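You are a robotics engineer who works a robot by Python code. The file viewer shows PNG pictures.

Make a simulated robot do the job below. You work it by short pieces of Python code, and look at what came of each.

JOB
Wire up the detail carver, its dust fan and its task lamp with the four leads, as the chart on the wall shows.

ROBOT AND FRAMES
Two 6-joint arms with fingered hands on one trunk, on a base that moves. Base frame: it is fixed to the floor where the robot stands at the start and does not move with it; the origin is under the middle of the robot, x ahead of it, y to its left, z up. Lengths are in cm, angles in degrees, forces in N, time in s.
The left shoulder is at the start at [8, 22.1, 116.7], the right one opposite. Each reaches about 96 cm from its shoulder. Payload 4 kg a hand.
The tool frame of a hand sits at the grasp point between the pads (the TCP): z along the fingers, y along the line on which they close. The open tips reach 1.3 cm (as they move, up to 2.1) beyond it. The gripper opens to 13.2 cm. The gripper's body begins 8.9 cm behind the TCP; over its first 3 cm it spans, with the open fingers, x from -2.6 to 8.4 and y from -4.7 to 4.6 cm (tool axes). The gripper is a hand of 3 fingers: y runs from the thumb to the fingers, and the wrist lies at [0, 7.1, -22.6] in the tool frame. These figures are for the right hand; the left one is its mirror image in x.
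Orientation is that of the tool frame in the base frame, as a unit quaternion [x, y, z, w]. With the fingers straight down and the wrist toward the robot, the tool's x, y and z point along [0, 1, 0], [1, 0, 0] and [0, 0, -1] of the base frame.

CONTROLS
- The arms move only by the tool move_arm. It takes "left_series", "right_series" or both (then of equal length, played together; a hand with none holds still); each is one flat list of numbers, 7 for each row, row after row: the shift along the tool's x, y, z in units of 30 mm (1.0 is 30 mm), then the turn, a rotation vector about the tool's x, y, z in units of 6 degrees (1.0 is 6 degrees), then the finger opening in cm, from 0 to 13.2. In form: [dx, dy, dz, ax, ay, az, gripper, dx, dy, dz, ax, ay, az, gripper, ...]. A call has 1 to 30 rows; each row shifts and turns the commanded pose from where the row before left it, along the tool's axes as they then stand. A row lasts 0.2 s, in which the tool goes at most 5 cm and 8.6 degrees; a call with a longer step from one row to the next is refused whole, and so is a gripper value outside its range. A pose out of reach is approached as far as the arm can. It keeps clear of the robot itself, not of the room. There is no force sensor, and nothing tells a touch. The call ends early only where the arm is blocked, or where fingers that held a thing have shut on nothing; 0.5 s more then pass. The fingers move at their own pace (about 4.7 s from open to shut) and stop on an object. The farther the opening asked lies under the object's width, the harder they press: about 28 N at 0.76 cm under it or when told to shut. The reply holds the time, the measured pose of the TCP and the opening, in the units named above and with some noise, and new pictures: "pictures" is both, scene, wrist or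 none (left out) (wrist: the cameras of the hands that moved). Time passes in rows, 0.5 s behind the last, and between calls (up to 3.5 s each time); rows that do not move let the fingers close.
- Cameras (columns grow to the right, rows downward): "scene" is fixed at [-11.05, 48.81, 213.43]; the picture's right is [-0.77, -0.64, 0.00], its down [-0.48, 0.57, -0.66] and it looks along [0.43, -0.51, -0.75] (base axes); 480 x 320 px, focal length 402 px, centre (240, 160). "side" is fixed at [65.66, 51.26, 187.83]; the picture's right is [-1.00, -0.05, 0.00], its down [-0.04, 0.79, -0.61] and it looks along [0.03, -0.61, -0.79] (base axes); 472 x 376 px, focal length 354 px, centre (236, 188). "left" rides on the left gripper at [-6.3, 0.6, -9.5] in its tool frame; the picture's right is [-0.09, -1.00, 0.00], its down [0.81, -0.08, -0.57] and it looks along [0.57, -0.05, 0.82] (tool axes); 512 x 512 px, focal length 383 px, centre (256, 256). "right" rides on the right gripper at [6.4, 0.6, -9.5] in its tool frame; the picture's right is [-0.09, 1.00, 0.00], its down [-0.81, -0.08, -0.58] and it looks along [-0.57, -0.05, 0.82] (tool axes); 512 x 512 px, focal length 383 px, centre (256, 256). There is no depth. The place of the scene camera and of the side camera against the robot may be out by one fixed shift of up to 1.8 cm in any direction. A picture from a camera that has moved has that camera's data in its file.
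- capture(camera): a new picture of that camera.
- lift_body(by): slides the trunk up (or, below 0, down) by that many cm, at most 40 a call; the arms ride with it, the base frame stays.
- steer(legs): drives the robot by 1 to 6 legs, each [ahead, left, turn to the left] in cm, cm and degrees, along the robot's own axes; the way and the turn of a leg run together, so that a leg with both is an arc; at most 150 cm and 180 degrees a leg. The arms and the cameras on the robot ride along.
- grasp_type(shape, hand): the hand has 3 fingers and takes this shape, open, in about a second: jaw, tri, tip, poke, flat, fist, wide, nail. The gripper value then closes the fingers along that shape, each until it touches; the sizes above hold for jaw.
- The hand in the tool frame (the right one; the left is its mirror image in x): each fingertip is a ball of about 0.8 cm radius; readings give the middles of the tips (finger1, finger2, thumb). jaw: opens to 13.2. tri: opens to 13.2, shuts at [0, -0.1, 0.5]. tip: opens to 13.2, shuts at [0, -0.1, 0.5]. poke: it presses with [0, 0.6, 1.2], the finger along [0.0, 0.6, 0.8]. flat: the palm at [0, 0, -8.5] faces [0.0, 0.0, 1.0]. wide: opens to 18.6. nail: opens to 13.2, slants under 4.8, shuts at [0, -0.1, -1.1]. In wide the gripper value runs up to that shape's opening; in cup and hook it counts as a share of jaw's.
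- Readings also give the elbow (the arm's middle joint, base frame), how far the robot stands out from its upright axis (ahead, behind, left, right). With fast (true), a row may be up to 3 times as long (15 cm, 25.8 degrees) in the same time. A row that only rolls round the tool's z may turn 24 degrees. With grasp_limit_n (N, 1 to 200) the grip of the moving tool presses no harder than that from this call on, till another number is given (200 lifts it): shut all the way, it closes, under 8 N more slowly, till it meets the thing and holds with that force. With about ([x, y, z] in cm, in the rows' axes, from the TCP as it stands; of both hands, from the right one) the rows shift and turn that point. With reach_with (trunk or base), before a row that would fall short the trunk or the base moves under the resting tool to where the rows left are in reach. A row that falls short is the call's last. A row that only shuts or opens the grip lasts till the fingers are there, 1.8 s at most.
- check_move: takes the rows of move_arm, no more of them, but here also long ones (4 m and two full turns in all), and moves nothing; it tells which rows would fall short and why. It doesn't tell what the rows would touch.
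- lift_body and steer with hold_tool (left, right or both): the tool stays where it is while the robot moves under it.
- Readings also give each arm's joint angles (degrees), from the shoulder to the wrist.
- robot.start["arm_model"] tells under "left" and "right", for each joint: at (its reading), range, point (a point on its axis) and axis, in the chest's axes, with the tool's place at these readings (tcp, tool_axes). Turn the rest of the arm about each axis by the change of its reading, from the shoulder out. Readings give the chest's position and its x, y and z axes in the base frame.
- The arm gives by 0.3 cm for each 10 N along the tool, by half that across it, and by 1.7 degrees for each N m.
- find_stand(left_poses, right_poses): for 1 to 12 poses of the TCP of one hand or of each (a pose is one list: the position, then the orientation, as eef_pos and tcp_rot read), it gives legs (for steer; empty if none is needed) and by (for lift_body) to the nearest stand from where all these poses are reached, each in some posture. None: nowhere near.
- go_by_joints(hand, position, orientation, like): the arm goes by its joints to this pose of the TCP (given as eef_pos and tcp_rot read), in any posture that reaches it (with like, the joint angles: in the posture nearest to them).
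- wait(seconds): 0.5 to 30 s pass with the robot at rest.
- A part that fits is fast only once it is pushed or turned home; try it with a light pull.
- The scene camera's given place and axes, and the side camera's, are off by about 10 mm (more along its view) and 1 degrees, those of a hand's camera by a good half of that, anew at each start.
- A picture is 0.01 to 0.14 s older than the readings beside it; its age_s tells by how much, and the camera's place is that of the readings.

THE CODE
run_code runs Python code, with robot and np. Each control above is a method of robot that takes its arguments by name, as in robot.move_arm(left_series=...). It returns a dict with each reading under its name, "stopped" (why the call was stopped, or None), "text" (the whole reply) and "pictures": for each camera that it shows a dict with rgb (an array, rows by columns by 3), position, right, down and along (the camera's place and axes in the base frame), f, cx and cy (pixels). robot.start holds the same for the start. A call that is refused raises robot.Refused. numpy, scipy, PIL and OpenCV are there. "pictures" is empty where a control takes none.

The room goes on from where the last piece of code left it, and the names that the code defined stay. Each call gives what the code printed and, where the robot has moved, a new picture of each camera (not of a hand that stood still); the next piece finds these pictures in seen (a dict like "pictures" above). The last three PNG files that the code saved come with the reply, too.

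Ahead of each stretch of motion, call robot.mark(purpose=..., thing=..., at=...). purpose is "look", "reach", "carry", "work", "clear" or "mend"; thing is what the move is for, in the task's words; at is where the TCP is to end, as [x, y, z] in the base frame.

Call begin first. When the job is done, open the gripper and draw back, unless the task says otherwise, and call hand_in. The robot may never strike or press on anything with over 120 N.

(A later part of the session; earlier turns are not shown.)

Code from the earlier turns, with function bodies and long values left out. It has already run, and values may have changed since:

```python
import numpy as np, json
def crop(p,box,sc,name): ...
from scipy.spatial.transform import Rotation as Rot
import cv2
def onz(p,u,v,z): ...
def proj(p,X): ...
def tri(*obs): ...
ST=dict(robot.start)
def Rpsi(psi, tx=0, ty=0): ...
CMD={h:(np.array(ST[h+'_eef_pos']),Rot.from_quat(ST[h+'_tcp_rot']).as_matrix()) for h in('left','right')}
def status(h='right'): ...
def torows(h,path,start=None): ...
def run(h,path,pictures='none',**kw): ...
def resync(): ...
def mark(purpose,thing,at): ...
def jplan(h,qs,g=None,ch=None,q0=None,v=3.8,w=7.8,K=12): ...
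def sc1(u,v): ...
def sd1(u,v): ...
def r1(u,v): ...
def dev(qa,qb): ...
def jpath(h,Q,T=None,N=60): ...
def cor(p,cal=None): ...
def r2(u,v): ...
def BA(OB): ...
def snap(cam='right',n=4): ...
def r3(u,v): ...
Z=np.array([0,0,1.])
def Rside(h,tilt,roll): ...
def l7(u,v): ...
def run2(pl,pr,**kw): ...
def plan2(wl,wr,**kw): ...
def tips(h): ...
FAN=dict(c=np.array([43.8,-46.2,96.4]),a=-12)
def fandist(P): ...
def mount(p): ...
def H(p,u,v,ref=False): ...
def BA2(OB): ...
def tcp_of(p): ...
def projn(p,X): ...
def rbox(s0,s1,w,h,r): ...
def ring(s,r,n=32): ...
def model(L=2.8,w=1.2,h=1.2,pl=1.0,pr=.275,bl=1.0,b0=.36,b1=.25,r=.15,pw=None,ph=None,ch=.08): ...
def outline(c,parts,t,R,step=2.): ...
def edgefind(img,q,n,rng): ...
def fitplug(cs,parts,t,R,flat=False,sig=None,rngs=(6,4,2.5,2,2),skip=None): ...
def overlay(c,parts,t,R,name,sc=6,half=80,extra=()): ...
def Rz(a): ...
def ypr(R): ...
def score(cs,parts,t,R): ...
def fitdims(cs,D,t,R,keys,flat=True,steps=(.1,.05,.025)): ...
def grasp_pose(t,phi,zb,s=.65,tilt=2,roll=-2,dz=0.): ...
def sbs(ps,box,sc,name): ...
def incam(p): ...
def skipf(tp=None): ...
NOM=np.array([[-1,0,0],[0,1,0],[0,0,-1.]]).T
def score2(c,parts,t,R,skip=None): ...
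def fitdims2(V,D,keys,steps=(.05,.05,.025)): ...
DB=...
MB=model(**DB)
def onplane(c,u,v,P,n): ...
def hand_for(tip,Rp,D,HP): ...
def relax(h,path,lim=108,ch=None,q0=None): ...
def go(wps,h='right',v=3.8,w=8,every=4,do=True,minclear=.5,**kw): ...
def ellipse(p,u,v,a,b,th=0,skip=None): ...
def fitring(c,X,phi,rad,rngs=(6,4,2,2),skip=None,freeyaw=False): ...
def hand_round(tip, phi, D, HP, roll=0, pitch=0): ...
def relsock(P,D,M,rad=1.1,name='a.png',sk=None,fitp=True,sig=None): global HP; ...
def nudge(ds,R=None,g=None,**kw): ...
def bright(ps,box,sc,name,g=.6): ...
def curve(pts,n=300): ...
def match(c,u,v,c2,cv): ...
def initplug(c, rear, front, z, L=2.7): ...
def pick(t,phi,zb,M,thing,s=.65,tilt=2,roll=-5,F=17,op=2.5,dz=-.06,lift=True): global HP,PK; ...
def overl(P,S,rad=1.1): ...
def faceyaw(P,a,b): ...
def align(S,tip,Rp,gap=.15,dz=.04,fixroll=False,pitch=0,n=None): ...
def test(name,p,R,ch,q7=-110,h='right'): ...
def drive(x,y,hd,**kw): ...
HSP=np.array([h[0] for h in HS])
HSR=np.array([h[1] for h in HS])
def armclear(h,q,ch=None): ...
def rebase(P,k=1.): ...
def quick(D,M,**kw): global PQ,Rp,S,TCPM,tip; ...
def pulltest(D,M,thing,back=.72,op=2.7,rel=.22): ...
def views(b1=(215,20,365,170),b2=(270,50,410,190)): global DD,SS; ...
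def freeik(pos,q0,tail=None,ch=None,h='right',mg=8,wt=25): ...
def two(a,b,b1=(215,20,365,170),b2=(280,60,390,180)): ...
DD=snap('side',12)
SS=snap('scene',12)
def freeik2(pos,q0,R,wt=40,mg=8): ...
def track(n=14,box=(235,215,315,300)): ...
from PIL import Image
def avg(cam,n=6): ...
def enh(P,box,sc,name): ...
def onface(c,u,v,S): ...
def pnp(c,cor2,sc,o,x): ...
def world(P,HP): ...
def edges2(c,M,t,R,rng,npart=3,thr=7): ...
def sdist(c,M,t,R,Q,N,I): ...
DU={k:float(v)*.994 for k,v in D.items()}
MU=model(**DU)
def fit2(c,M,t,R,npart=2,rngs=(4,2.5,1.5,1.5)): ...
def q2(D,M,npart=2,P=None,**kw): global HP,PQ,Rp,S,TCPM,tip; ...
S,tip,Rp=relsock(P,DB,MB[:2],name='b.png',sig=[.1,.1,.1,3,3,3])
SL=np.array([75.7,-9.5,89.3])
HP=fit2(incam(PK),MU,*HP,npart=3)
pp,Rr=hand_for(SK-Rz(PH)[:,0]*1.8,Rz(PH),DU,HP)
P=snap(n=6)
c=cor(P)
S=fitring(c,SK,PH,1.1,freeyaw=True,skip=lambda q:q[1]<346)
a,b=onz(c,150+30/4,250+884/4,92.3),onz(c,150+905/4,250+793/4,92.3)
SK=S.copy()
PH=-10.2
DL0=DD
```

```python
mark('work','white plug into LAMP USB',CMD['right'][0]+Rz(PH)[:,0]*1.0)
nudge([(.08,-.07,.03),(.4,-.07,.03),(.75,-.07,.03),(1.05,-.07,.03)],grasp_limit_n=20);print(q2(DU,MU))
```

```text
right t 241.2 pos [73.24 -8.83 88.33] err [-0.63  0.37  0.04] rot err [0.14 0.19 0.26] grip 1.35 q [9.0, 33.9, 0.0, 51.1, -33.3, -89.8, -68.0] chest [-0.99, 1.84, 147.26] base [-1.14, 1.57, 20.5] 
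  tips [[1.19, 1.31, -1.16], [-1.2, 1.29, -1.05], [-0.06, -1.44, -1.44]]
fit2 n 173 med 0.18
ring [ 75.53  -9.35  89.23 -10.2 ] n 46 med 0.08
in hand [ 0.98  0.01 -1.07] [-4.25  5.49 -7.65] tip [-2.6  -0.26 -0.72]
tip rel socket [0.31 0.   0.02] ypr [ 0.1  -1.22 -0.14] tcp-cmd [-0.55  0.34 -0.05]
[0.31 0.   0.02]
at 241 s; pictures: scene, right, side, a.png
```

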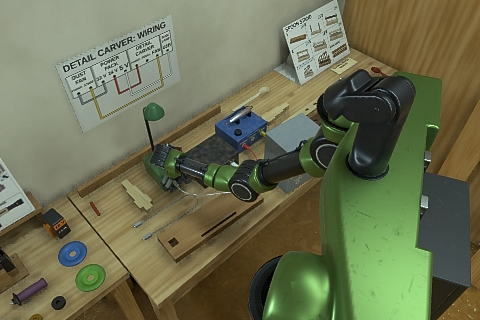

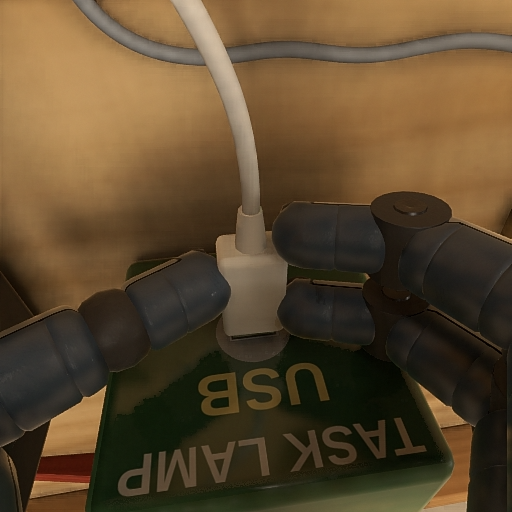

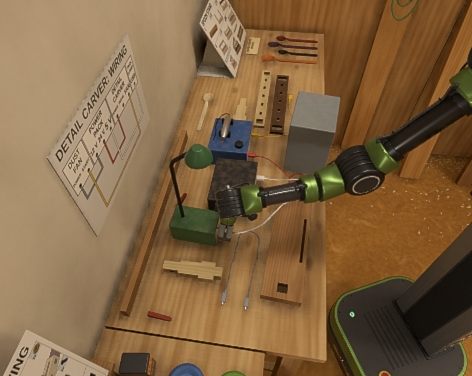

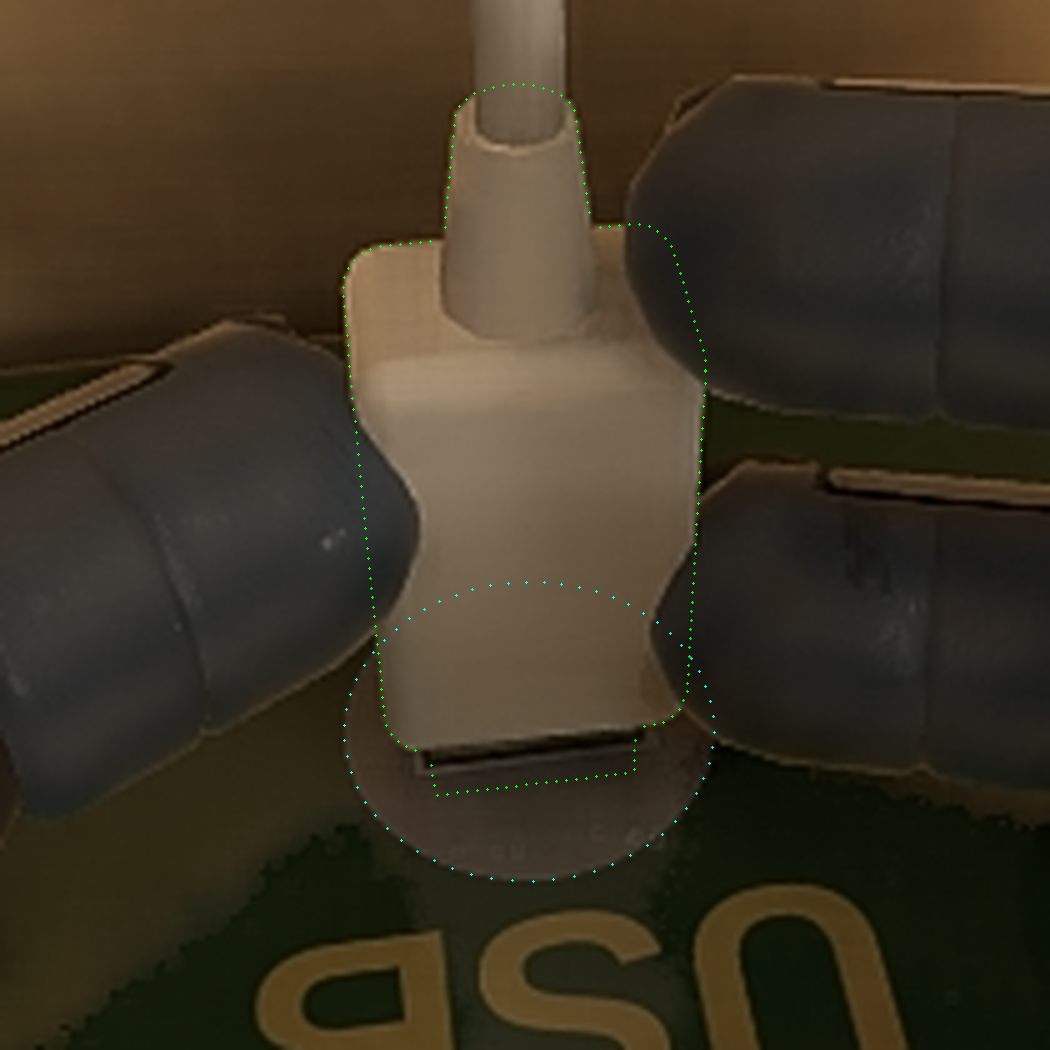

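```python
nudge([(.3,0,0),(.6,0,0),(.88,0,0)]);print(q2(DU,MU));print([(np.array(x)-HP[0])@HP[1] for x in ST['right_fingertips']])
DD=snap('side');sbs([DL0,DD],(160,135,260,255),5,'b.png')
```

```text
right t 242.3 pos [73.79 -8.93 88.23] err [-0.95  0.43 -0.06] rot err [0.02 0.2  0.25] grip 1.35 q [9.1, 35.6, 0.0, 47.9, -33.3, -88.6, -67.4] chest [-1.17, 1.81, 147.12] base [-1.13, 1.57, 20.5] 
  tips [[1.19, 1.31, -1.16], [-1.2, 1.29, -1.05], [-0.06, -1.44, -1.44]]
fit2 n 173 med 0.22
ring [ 75.44  -9.42  89.23 -10.2 ] n 36 med 0.08
in hand [ 1.02  0.   -1.1 ] [-3.78  6.04 -8.03] tip [-2.55 -0.23 -0.72]
tip rel socket [0.75 0.02 0.01] ypr [ 0.62 -0.73 -0.63] tcp-cmd [-1.02  0.25 -0.05]
[0.75 0.02 0.01]
[array([-0.26,  1.28,  0.21]), array([2.13, 1.39, 0.37]), array([ 1.13, -1.42,  0.27])]
at 242 s; pictures: scene, right, side, a.png, b.png
```

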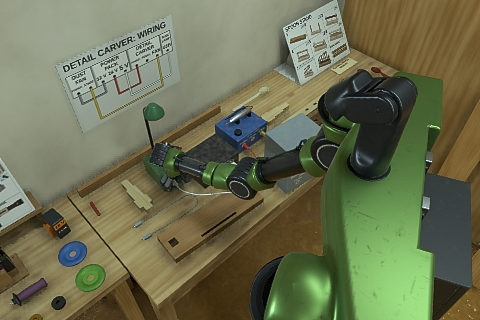

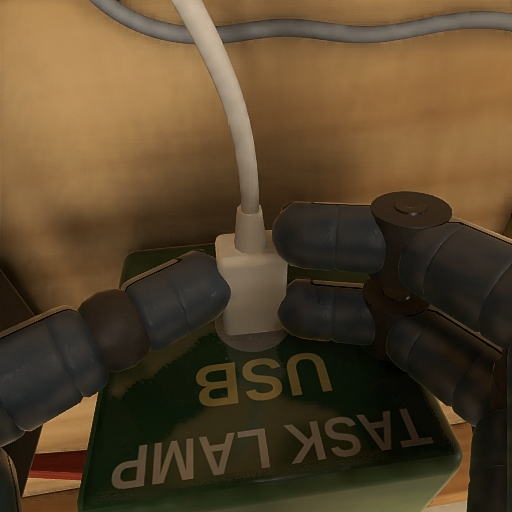

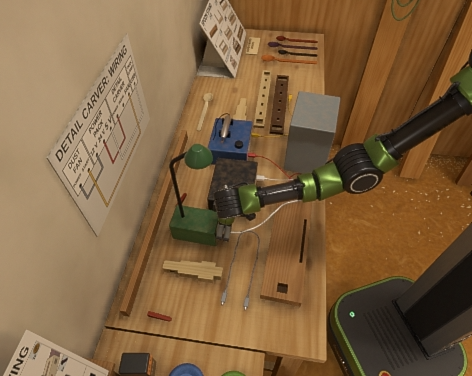

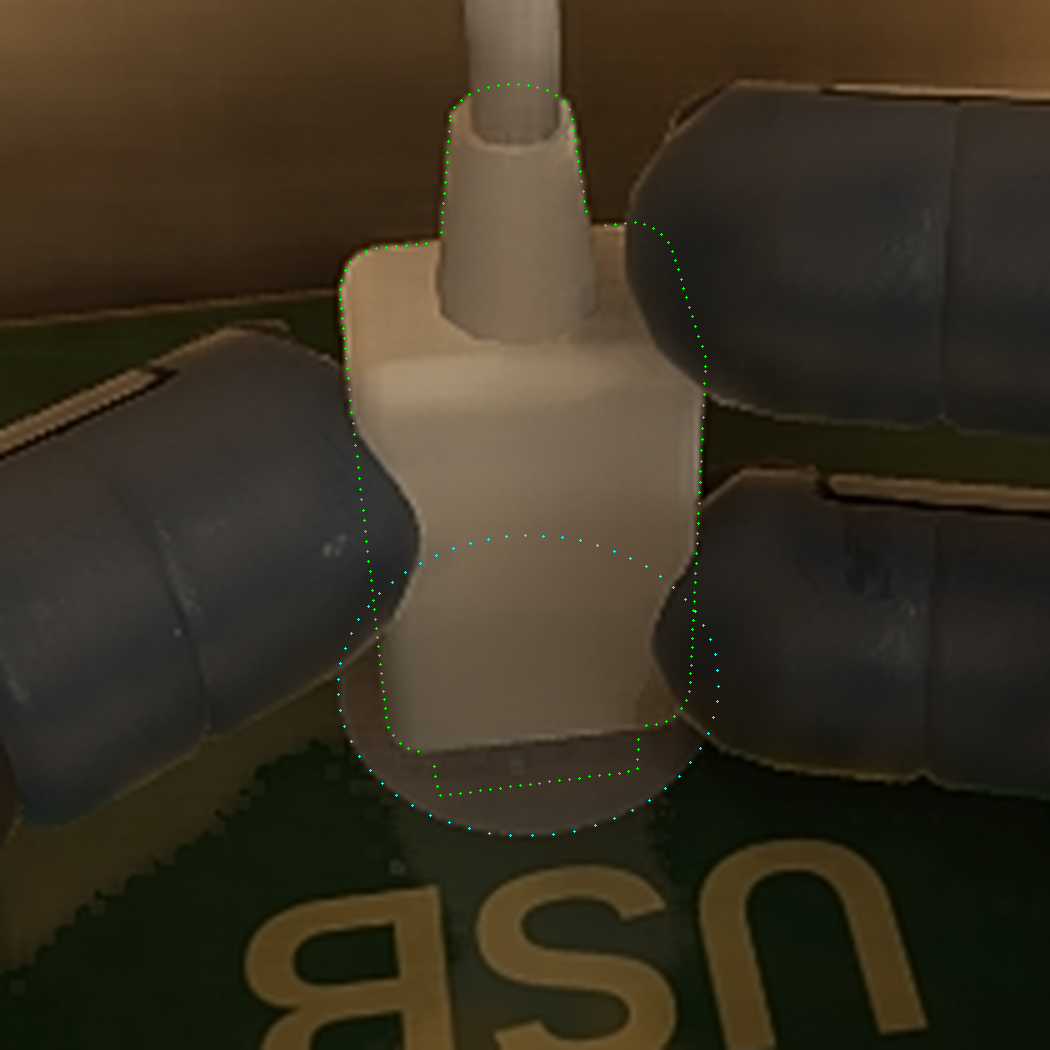

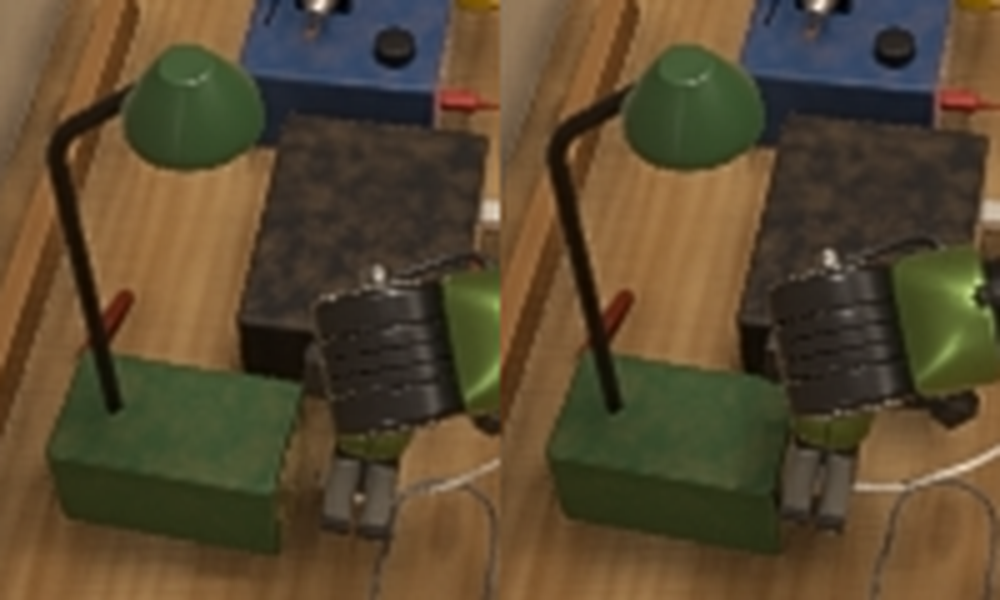

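```python
Pa=PQ;nudge([(.22,0,0)]);print(q2(DU,MU));Pb=PQ
def gapm(P,D):
    # gap between the body's front and the face, taking the plug's axis through the socket's middle
    c=cor(P);t,R=world(P,HP);f=t+R@[D['L'],0,0];o=c['position'];k=(S[2]-o[2])/(f[2]-o[2]);return round(float((S-(o+k*(f-o)))@Rz(PH)[:,0]),3)
print(gapm(Pb,DU));bright([Pa,Pb],(205,285,305,385),6,'b.png')
```

```text
right t 243.1 pos [74.29 -9.15 88.26] err [-0.67  0.25 -0.03] rot err [0.02 0.08 0.24] grip 1.36 q [9.3, 36.3, 0.0, 46.8, -33.4, -88.0, -67.3] chest [-1.11, 1.88, 147.29] base [-1.12, 1.57, 20.5] 
  tips [[1.19, 1.31, -1.16], [-1.2, 1.29, -1.05], [-0.06, -1.44, -1.44]]
fit2 n 174 med 0.19
ring [ 75.87  -9.52  89.13 -10.2 ] n 35 med 0.05
in hand [ 1.03  0.02 -1.14] [-3.65  6.76 -8.09] tip [-2.54 -0.21 -0.72]
tip rel socket [0.73 0.02 0.04] ypr [ 0.84 -0.12 -0.73] tcp-cmd [-0.8   0.2  -0.12]
[0.73 0.02 0.04]
0.008
at 243 s; pictures: scene, right, side, a.png, b.png
```

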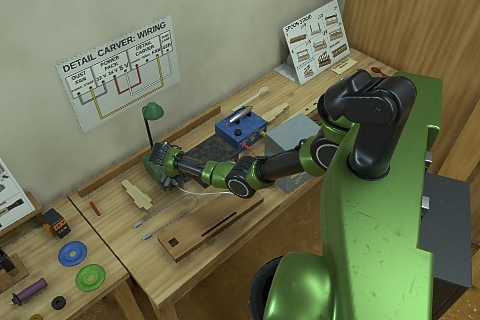

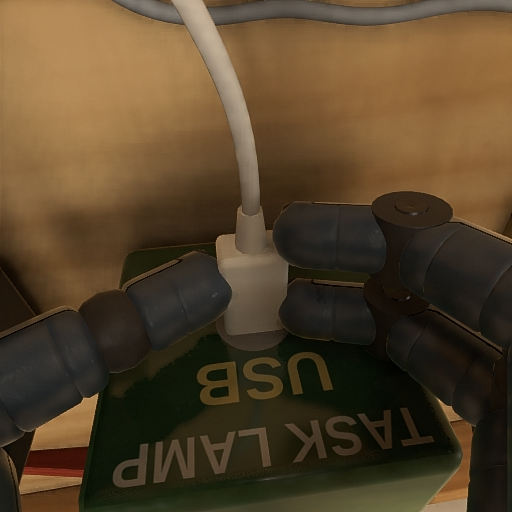

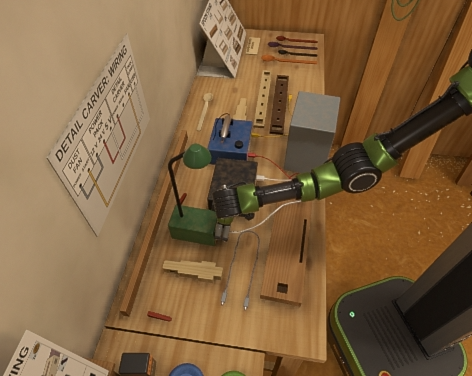

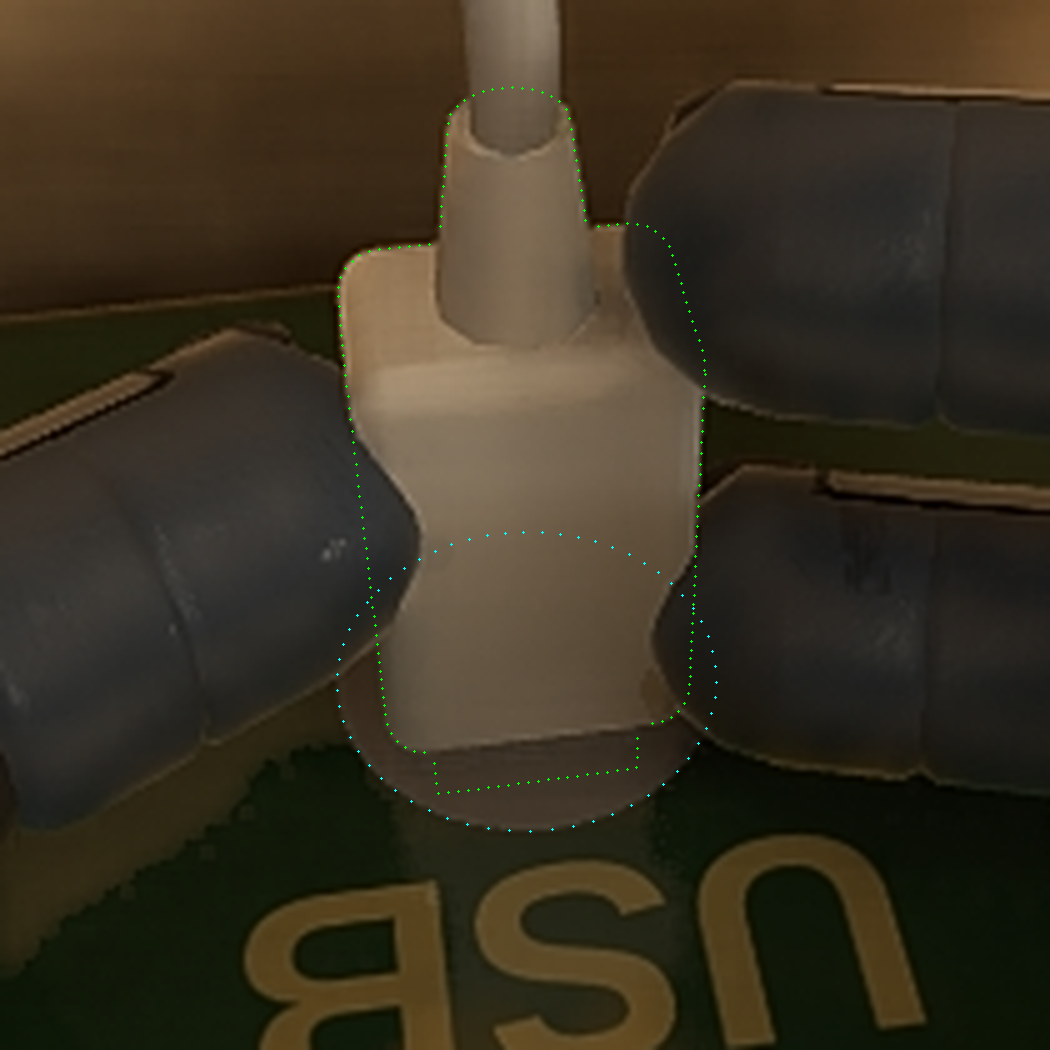

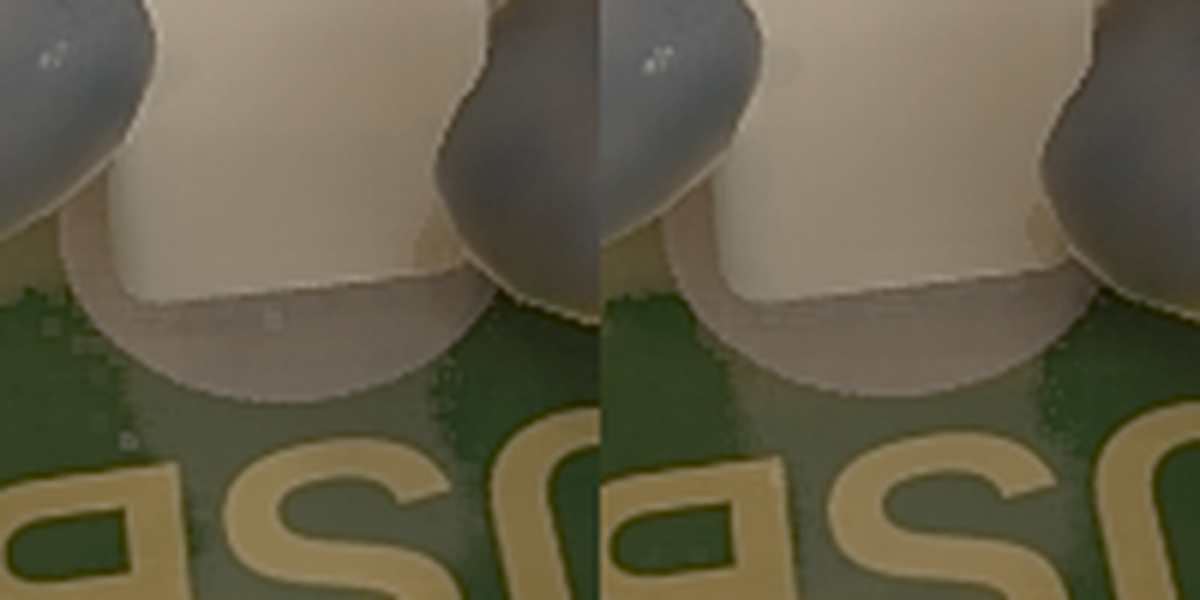

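```python
SK=S.copy();mark('work','white plug in LAMP USB, light pull',CMD['right'][0]-1.05*Rz(PH)[:,0])
nudge([(-.5,0,0),(-.92,0,0),(-1.05,0,0)]);q2(DU,MU);g1=gapm(PQ,DU);print(g1);Pc=PQ
if g1<.07:
    mark('clear','white plug in LAMP USB',CMD['right'][0]+[-3,0,3])
    nudge([(.3,0,0)]*2,g=2.9);q2(DU,MU);print(gapm(PQ,DU))
bright([Pb,Pc,PQ],(205,285,305,385),4,'a.png');views((160,130,340,320),(120,90,300,260))
```

```text
right t 244.3 pos [74.11 -9.17 88.36] err [0.19 0.04 0.07] rot err [ 0.25 -0.05  0.25] grip 1.32 q [9.2, 34.7, 0.0, 50.1, -33.3, -89.2, -67.8] chest [-0.69, 1.75, 147.1] base [-1.09, 1.56, 20.5] 
  tips [[1.19, 1.31, -1.16], [-1.16, 1.41, -1.1], [-0.06, -1.44, -1.44]]
fit2 n 172 med 0.19
ring [ 75.91  -9.44  89.25 -10.2 ] n 36 med 0.08
in hand [ 0.89  0.01 -1.07] [-3.72  6.87 -8.57] tip [-2.68 -0.22 -0.64]
tip rel socket [0.78 0.02 0.01] ypr [ 0.85 -0.15 -0.86] tcp-cmd [0.18 0.29 0.02]
-0.006
right t 245.4 pos [74.11 -9.22 88.34] err [-0.11  0.05  0.05] rot err [0.26 0.07 0.14] grip 2.87 q [9.2, 35.2, 0.0, 49.2, -33.3, -89.0, -67.7] chest [-0.83, 1.78, 147.18] base [-1.13, 1.57, 20.5] 
  tips [[1.26, 2.2, -0.96], [-1.24, 2.22, -0.99], [0.0, -2.3, -1.28]]
fit2 n 238 med 0.11
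ring [ 75.93  -9.47  89.38 -10.2 ] n 53 med 0.09
in hand [ 0.91  0.05 -1.05] [-3.5   6.52 -8.14] tip [-2.66 -0.16 -0.64]
tip rel socket [ 0.8   0.01 -0.03] ypr [ 0.85 -0.44 -0.69] tcp-cmd [-0.05  0.2   0.11]
0.019
at 245 s; pictures: scene, right, side, a.png, b.png, c.png
```

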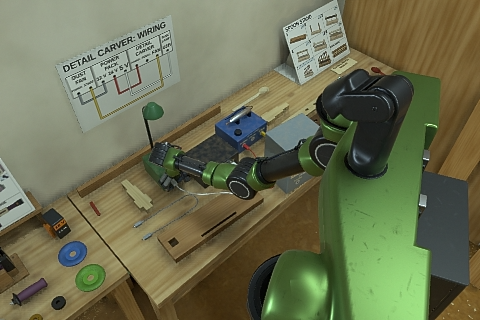

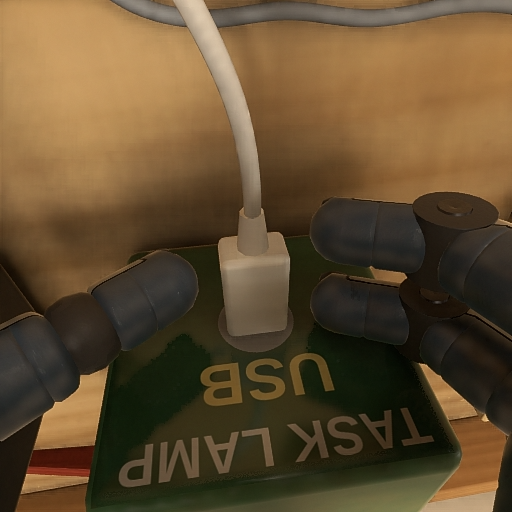

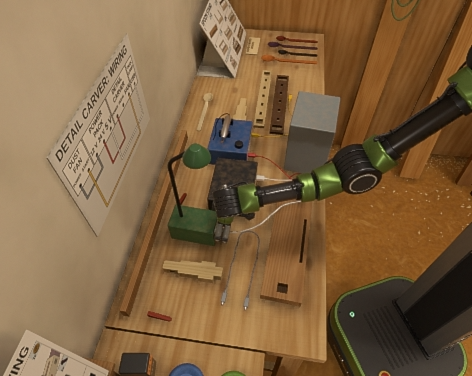

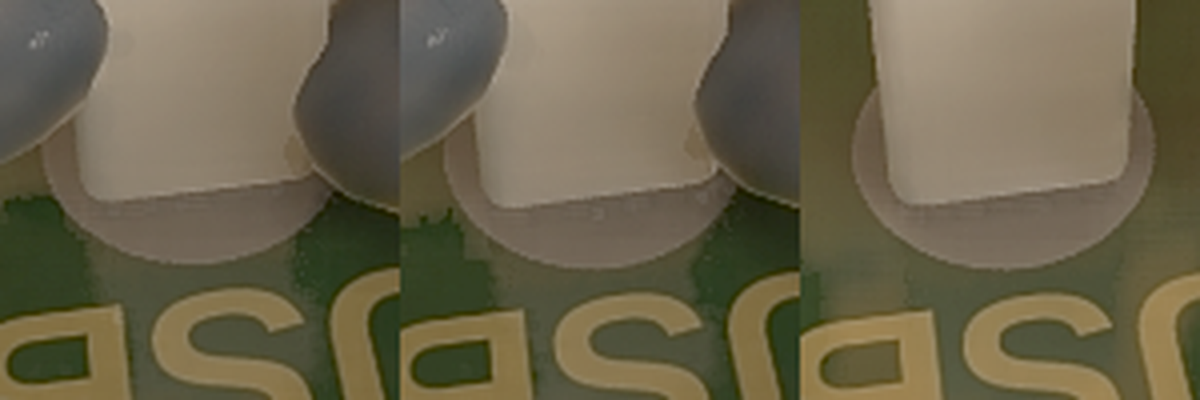

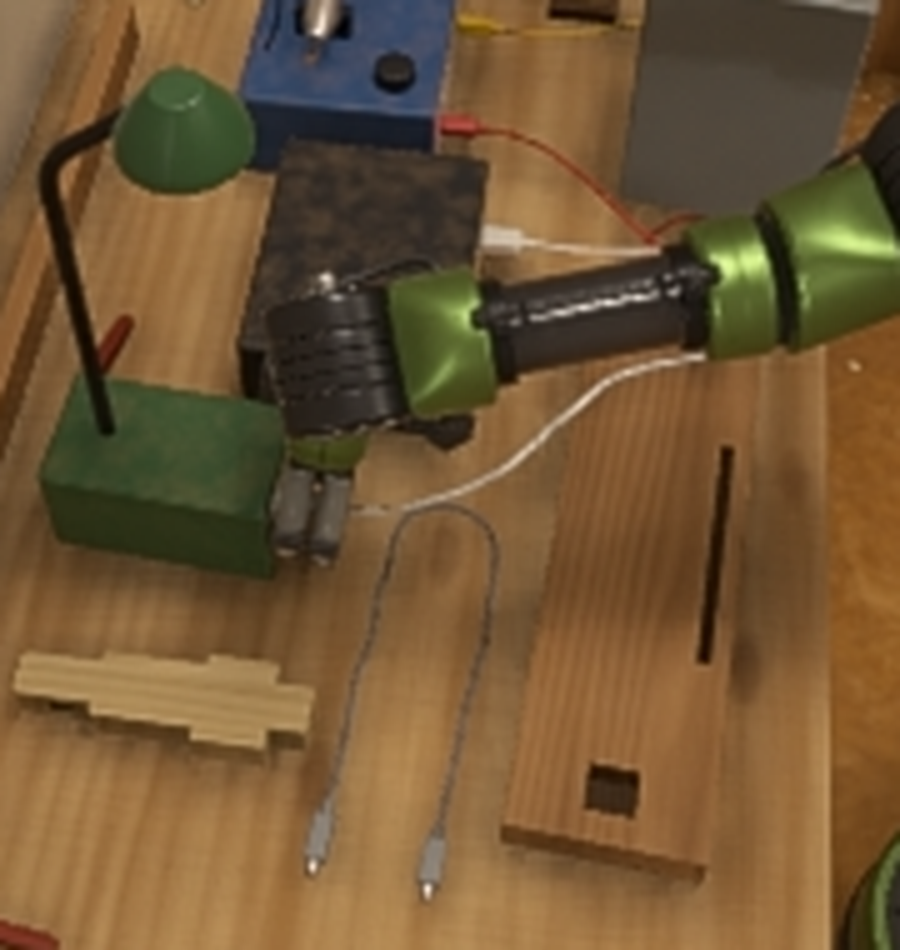

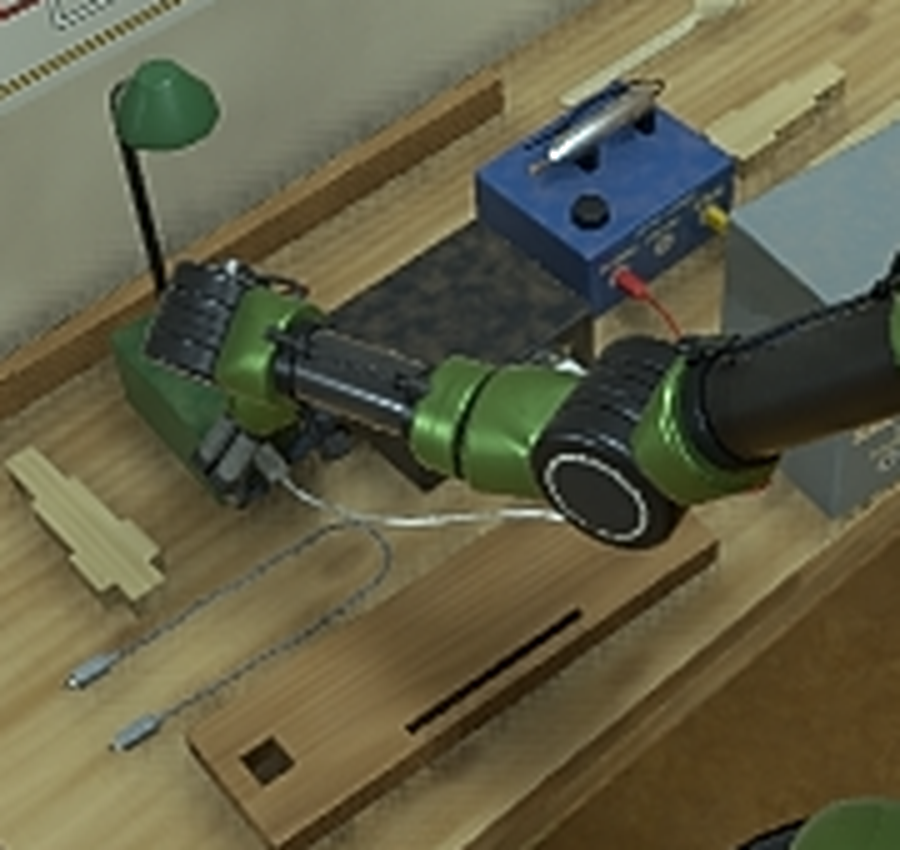

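```python
cd,cs_=cor(DD),cor(SS)
t,R=fitplug([cd,cs_],MB,onz(cd,224.3,293,85.6),Rz(80),sig=[1,1,.05,.01,.01,10],rngs=(3,2,2,1.5));print(t,ypr(R));phi=ypr(R)[0]
t2,R2=fitplug([cd,cs_],MB,onz(cd,247,298,85.6),Rz(80),sig=[1,1,.05,.01,.01,10],rngs=(3,2,2,1.5));print(t2,ypr(R2))
pg,Rg=grasp_pose(t,phi,84.95,.6,4,-4);test('pick',pg,Rg,None)
p0,R0_=CMD['right'];mark('reach','grey plug',pg)
go([(p0+[-1.6,.25,2.2],R0_,2.8),((68.5,-4,94),Rpsi(105,-5,-7),2.6),(pg+3.5*Z,Rg,2.5)])
P=snap();c=cor(P);t,R=fitplug(c,MB,t,R,flat=True,rngs=(12,8,5,3,2),skip=skipf());print(t,ypr(R));overlay(c,MB,t,R,'a.png',sc=5,half=95)
views((160,130,340,320),(100,130,220,260))
```

```text
fit n 22 median px 0.33
[72.33 10.35 85.6 ] [81.4  0.  -0. ]
fit n 24 median px 0.31
[65.59 11.29 85.6 ] [80.8 -0.  -0. ]
   pick [  -6.   40.    0.   33.  -25.  -44. -129.] e 0.0 m 31 fan 28.0
0 [73.1 -9.1 89.9] [  9.  33.   0.  55. -34. -93. -70.] e 0.0 m 22 elb [ 37. -11. 118.] wr [ 71.  -5. 113.]
4 [68.5 -2.1 94. ] [  1.  24.   0.  77. -35. -91. -95.] e 0.0 m 24 elb [ 32. -10. 114.] wr [ 64.   2. 117.]
8 [69.3  5.  92.8] [  -4.   26.    0.   71.  -30.  -75. -115.] e 0.0 m 40 elb [ 32.  -8. 115.] wr [ 64.   7. 116.]
12 [72.3 11.  88.2] [  -6.   37.    0.   46.  -22.  -52. -134.] e 0.0 m 38 elb [ 37.  -5. 119.] wr [ 67.  10. 111.]
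rows 13 margin 18.6 arm-fan 19.5 every row is in reach
right t 248.7 pos [72.26 11.29 88.36] err [-0.04  0.25  0.15] rot err [ 0.09  0.04 -0.2 ] grip 2.55 q [-6.4, 35.7, 0.0, 48.0, -21.8, -53.5, -134.3] chest [-0.92, 1.9, 147.12] base [-1.12, 1.57, 20.5] 
  tips [[1.17, 1.99, -0.99], [-1.27, 2.04, -1.04], [-0.12, -2.17, -1.13]]
fit n 137 median px 0.26
[72.4  10.28 85.37] [79.92  0.   -0.  ]
at 249 s; pictures: scene, right, side, a.png, b.png, c.png
```

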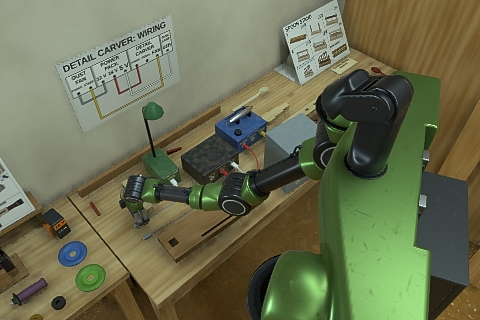

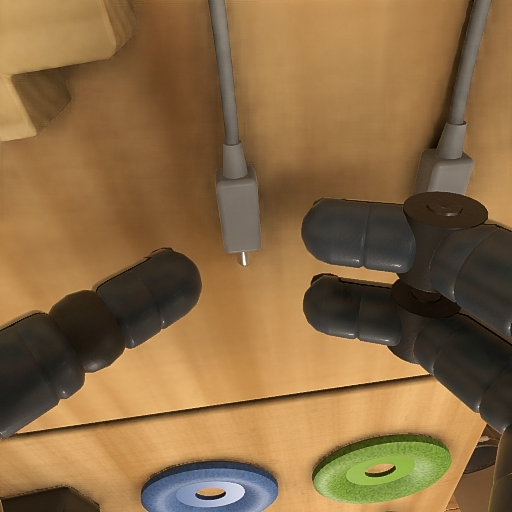

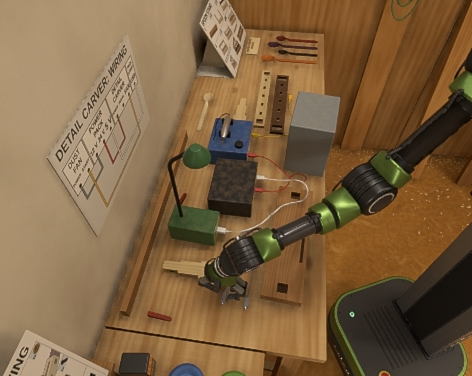

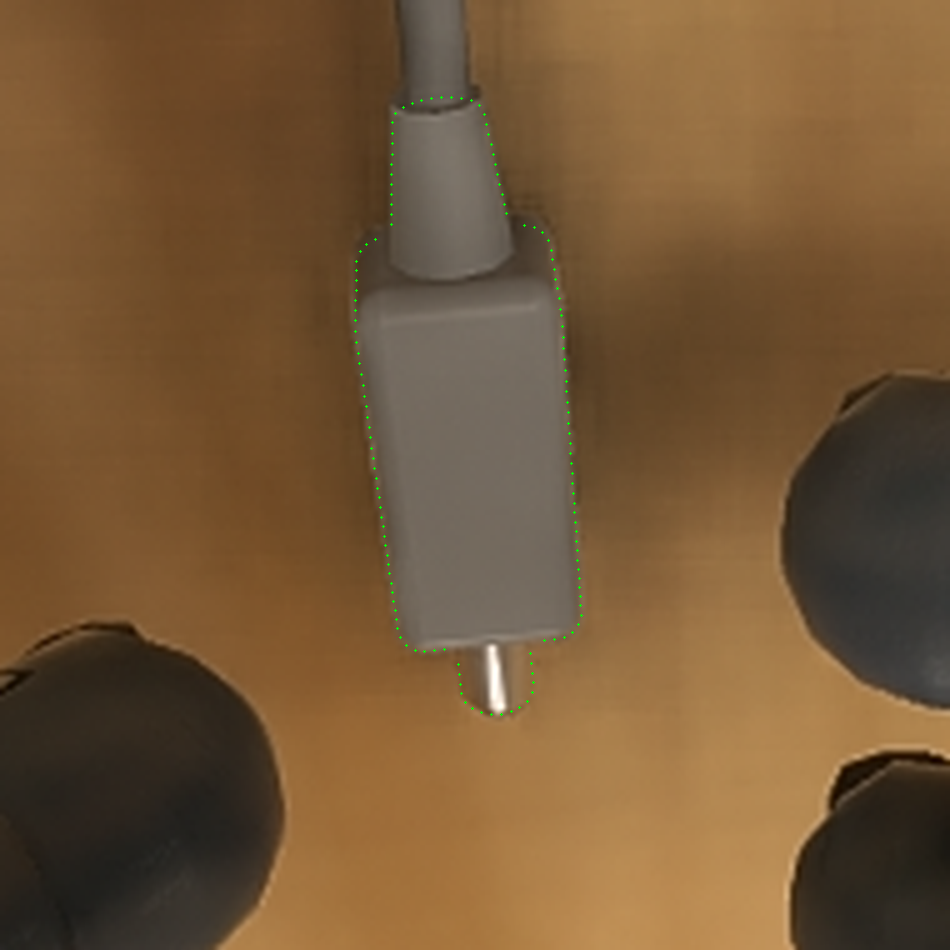

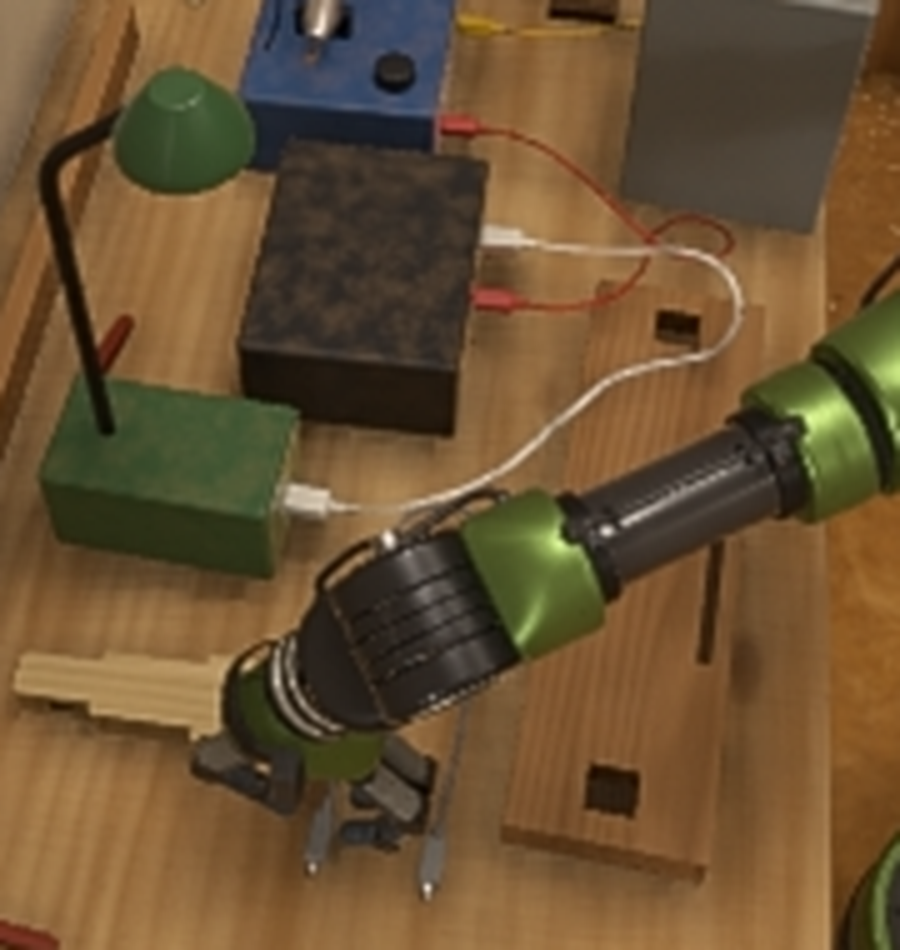

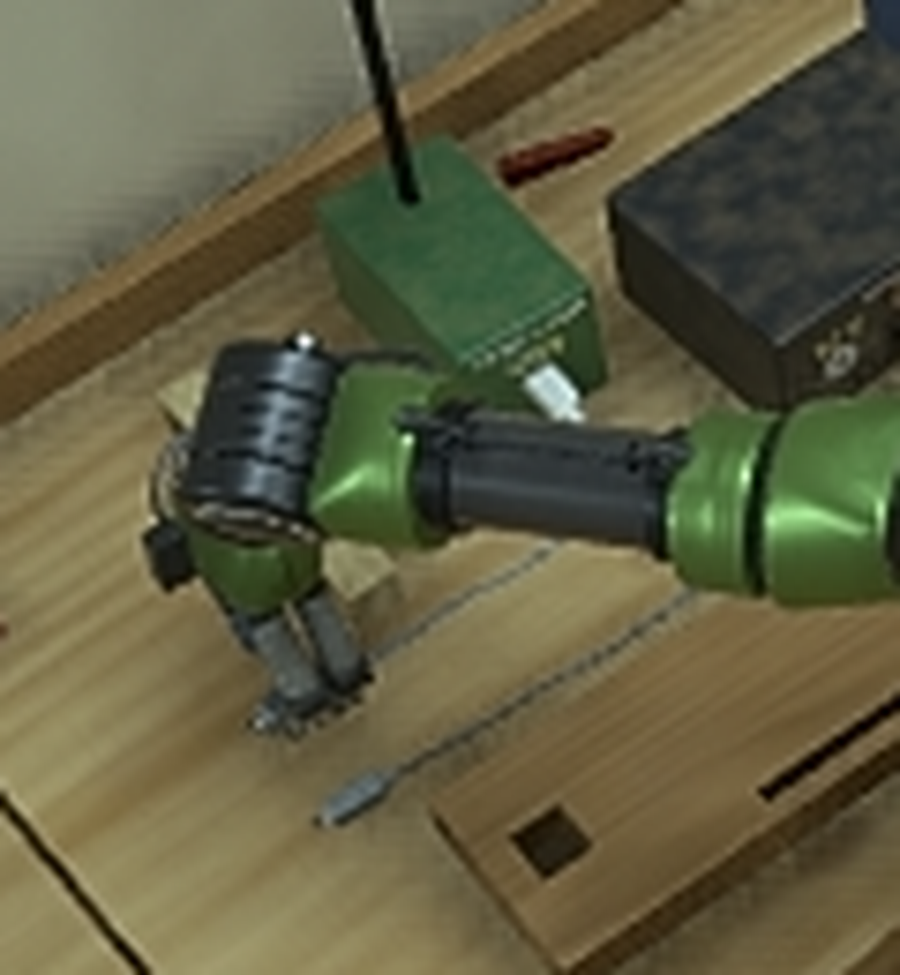

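```python
cd,cs_=cor(DD),cor(SS);p,Rt=tcp_of(P)
def draw(cc,box,sc,pts,name):
    im=np.array(Image.fromarray(cc['rgb']).crop(box).resize((int((box[2]-box[0])*sc),int((box[3]-box[1])*sc)),Image.LANCZOS))
    for X,col in pts: cv2.circle(im,tuple(((proj(cc,X)-box[:2])*sc).round().astype(int).tolist()),3,col,-1)
    Image.fromarray(im).save(name)
X=tri((cd,217,286.5),(cs_,122.5,204.5));print(X);X=X[0] if isinstance(X,tuple) else X;print((X-p)@Rt)
pts=[(p+Rt@np.array([x,y,z]),col) for x,col in((-2.8,(0,255,0)),(-4.4,(255,0,0))) for y in(-1.2,1.2) for z in(-9.5,-13.8)]+[(p+Rt@np.array(x),(0,255,255)) for x in ST['right_fingertips']]
draw(cd,(190,250,260,310),13,pts,'b.png');draw(cs_,(110,180,160,235),16,pts,'c.png');print(HSP,HSR)
```

```text
(array([73.64, 14.18, 99.92]), [0.036012087947906175, 0.03601208794790539])
[ -3.92  -0.1  -11.48]
[[ -1.2   1.9  -1.1]
 [  1.2   1.9  -1.1]
 [ -1.2   3.8  -2.2]
 [  1.2   3.8  -2.2]
 [ -1.2   5.4  -4.8]
 [  1.2   5.4  -4.8]
 [  0.   -2.   -1.2]
 [  0.   -3.7  -2.7]
 [  0.   -5.5  -5. ]
 [  0.   -2.  -11.2]
 [  0.    0.  -11.2]
 [  0.    2.  -11.2]
 [  0.    0.3 -14.5]
 [  0.    2.6 -17.2]
 [  0.    7.1 -22.6]
 [  7.    0.6  -9.5]
 [  7.    0.6 -11. ]] [0.85 0.85 1.05 1.05 1.15 1.15 0.85 1.   1.15 2.8  2.8  2.8  3.6  3.6
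 5.5  1.6  1.6 ]
at 249 s; pictures: b.png, c.png
```

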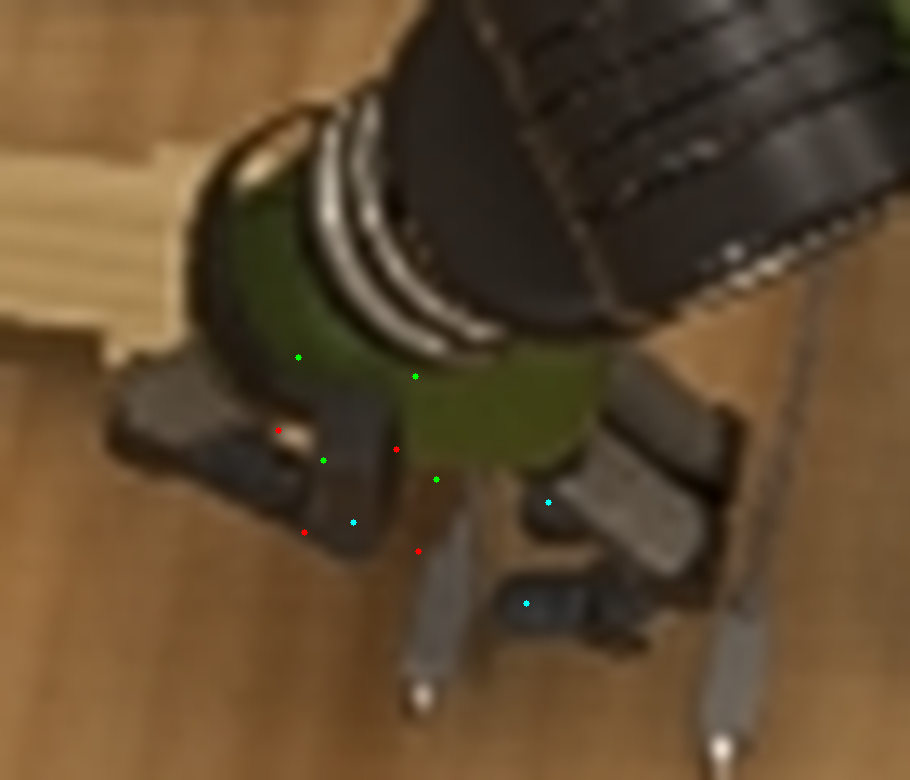

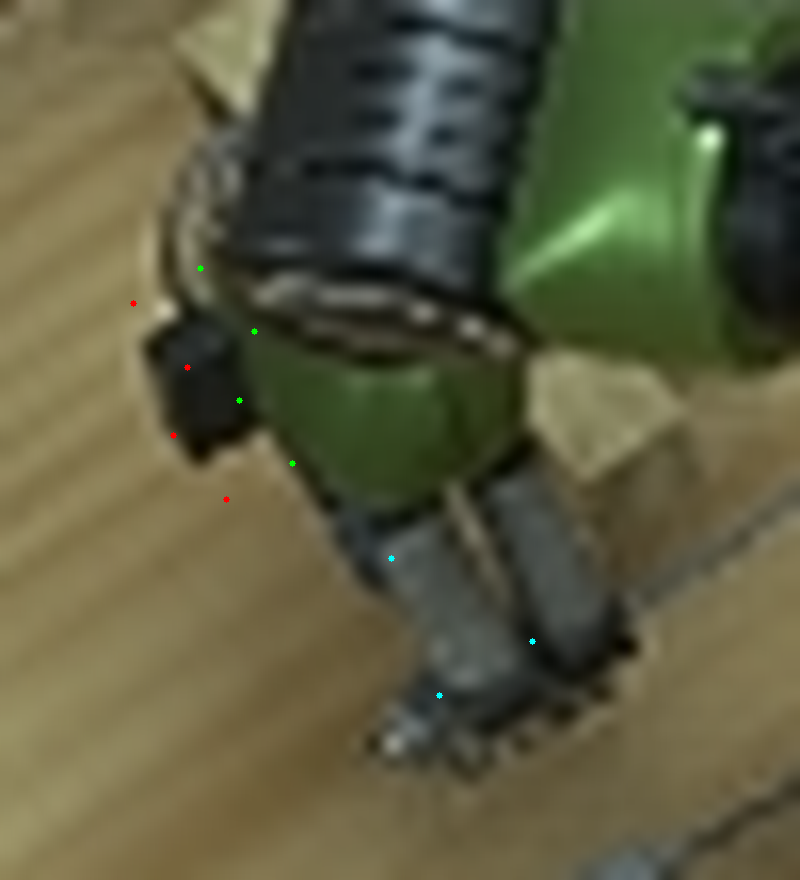

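```python
HPn=(np.array([.75,.1,-1.0]),NOM@Rot.from_euler('ZYX',[-5,7,-4],degrees=True).as_matrix())
F0=dict(FAN)
for nm,pp_,RR_ in[('push0',(34,-47,89),Rpsi(84,0,-35)),('push0b',(34,-47,89),Rpsi(84,-15,-25)),('push0c',(34,-47,89),Rpsi(60,0,-25))]: test(nm,np.array(pp_),RR_,None)
FAN.update(c=np.array([51.65,-47.5,96.4]),a=-6)
for nm,pp_,RR_ in[('push1',(43.5,-48,89),Rpsi(84,0,-35))]: test(nm,np.array(pp_),RR_,None)
for nm,sk in(('power',(44.7,-42,89.3)),('start',(43.7,-51.4,89.3))):
    for d in(-3,1.4):
        pp_,RR_=hand_round(np.array(sk)+Rz(-6)[:,0]*d,-6,DB,HPn,-4);test(nm,pp_,RR_,None)
        print(robot.check_move(right_series=sum(torows('right',[(np.array([45,-15,100.]),Rpsi(100,0,-10),2),(pp_,RR_,2)]),[]))['text'].split('\n')[0])
FAN.update(F0)
print(robot.check_move(right_series=sum(torows('right',[(np.array([40,-15,100.]),Rpsi(100,0,-10),2),(np.array([31,-35,92.]),Rpsi(84,0,-20),2),(np.array([34,-47,89.]),Rpsi(84,0,-25),2)]),[]))['text'])
```

```text
push0 [  92.  -22.    0.  112.   11.  -40. -147.] e 0.0 m 15 fan 0.9
   push0b [  90.  -12.    0.  110.    6.  -65. -142.] e 0.0 m 17 fan 0.6
   push0c [ 73. -20.   0. 114. -32. -61. -96.] e 0.0 m 33 fan -0.4
   push1 [  74.  -14.    0.  106.   -9.  -42. -121.] e 0.0 m 33 fan -0.6
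   power [  57.  -16.    0.  112.  -35.  -67. -118.] e 0.0 m 35 fan 4.0
every row is in reach
   power [  53.  -10.    0.  107.  -36.  -70. -115.] e 0.0 m 40 fan -0.4
every row is in reach
   start [  71.   -7.    0.  105.  -27.  -61. -132.] e 0.0 m 36 fan 3.4
every row is in reach
   start [  66.   -2.    0.   99.  -30.  -63. -127.] e 0.0 m 41 fan -0.7
every row is in reach
right hand would fall short: row 2, 3 (row 2: the arm would meet the robot's body; short by 16.9 cm and 13.0 degrees; another posture of the arm reaches the last pose; with reach_with the robot looks for a place from which the rows are in reach)
right fingertips at the last pose, as now bent (base frame): [[32.6, -44.6, 89.4], [34.7, -44.8, 90.5], [33.2, -48.9, 90.1]]
at 249 s; pictures: scene, side
```

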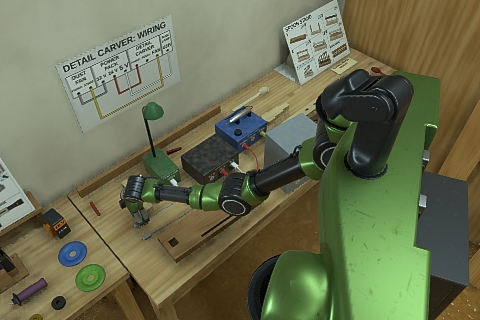

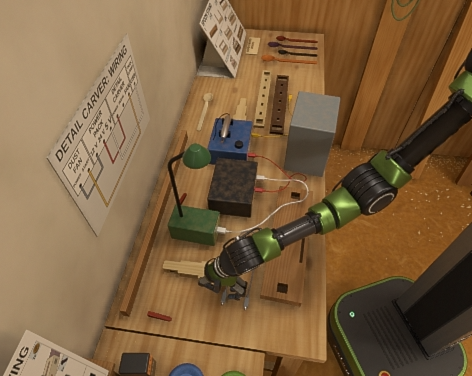

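```python
def onray(c,t,z): o=c['position'];return o+(t-o)*(z-o[2])/(t[2]-o[2])
tg=onray(c,t,85.55);off=(tcp_of(P)[0]-CMD['right'][0])*[1,1,0];print(tg,off)
pick(tg-.7*off,ypr(R)[0],84.92,MB,'grey plug',s=.65,tilt=4,roll=-4,F=17,op=2.5,dz=-.08)
print([(np.array(x)-HP[0])@HP[1] for x in ST['right_fingertips']]);views((160,130,340,320),(100,130,260,280))
```

```text
[72.38 10.19 85.55] [-0.07  0.22  0.  ]
right t 253.3 pos [72.37 11.05 87.99] err [-0.06  0.28  0.09] rot err [-0.03  0.19 -0.25] grip 0.91 q [-6.2, 36.0, 0.0, 47.0, -22.9, -53.4, -132.3] chest [-0.92, 1.9, 147.12] base [-1.12, 1.57, 20.5] 
  tips [[1.21, 1.11, -1.06], [-1.16, 1.11, -1.13], [0.01, -1.27, -1.28]]
fit n 71 median px 0.24
[ 0.53 -0.06 -0.71] [-3.98  6.75 -7.1 ]
[array([-0.79,  1.08,  0.4 ]), array([1.55, 1.2 , 0.76]), array([ 0.53, -1.24,  0.49])]
at 253 s; pictures: scene, right, side, a.png, b.png, c.png
```

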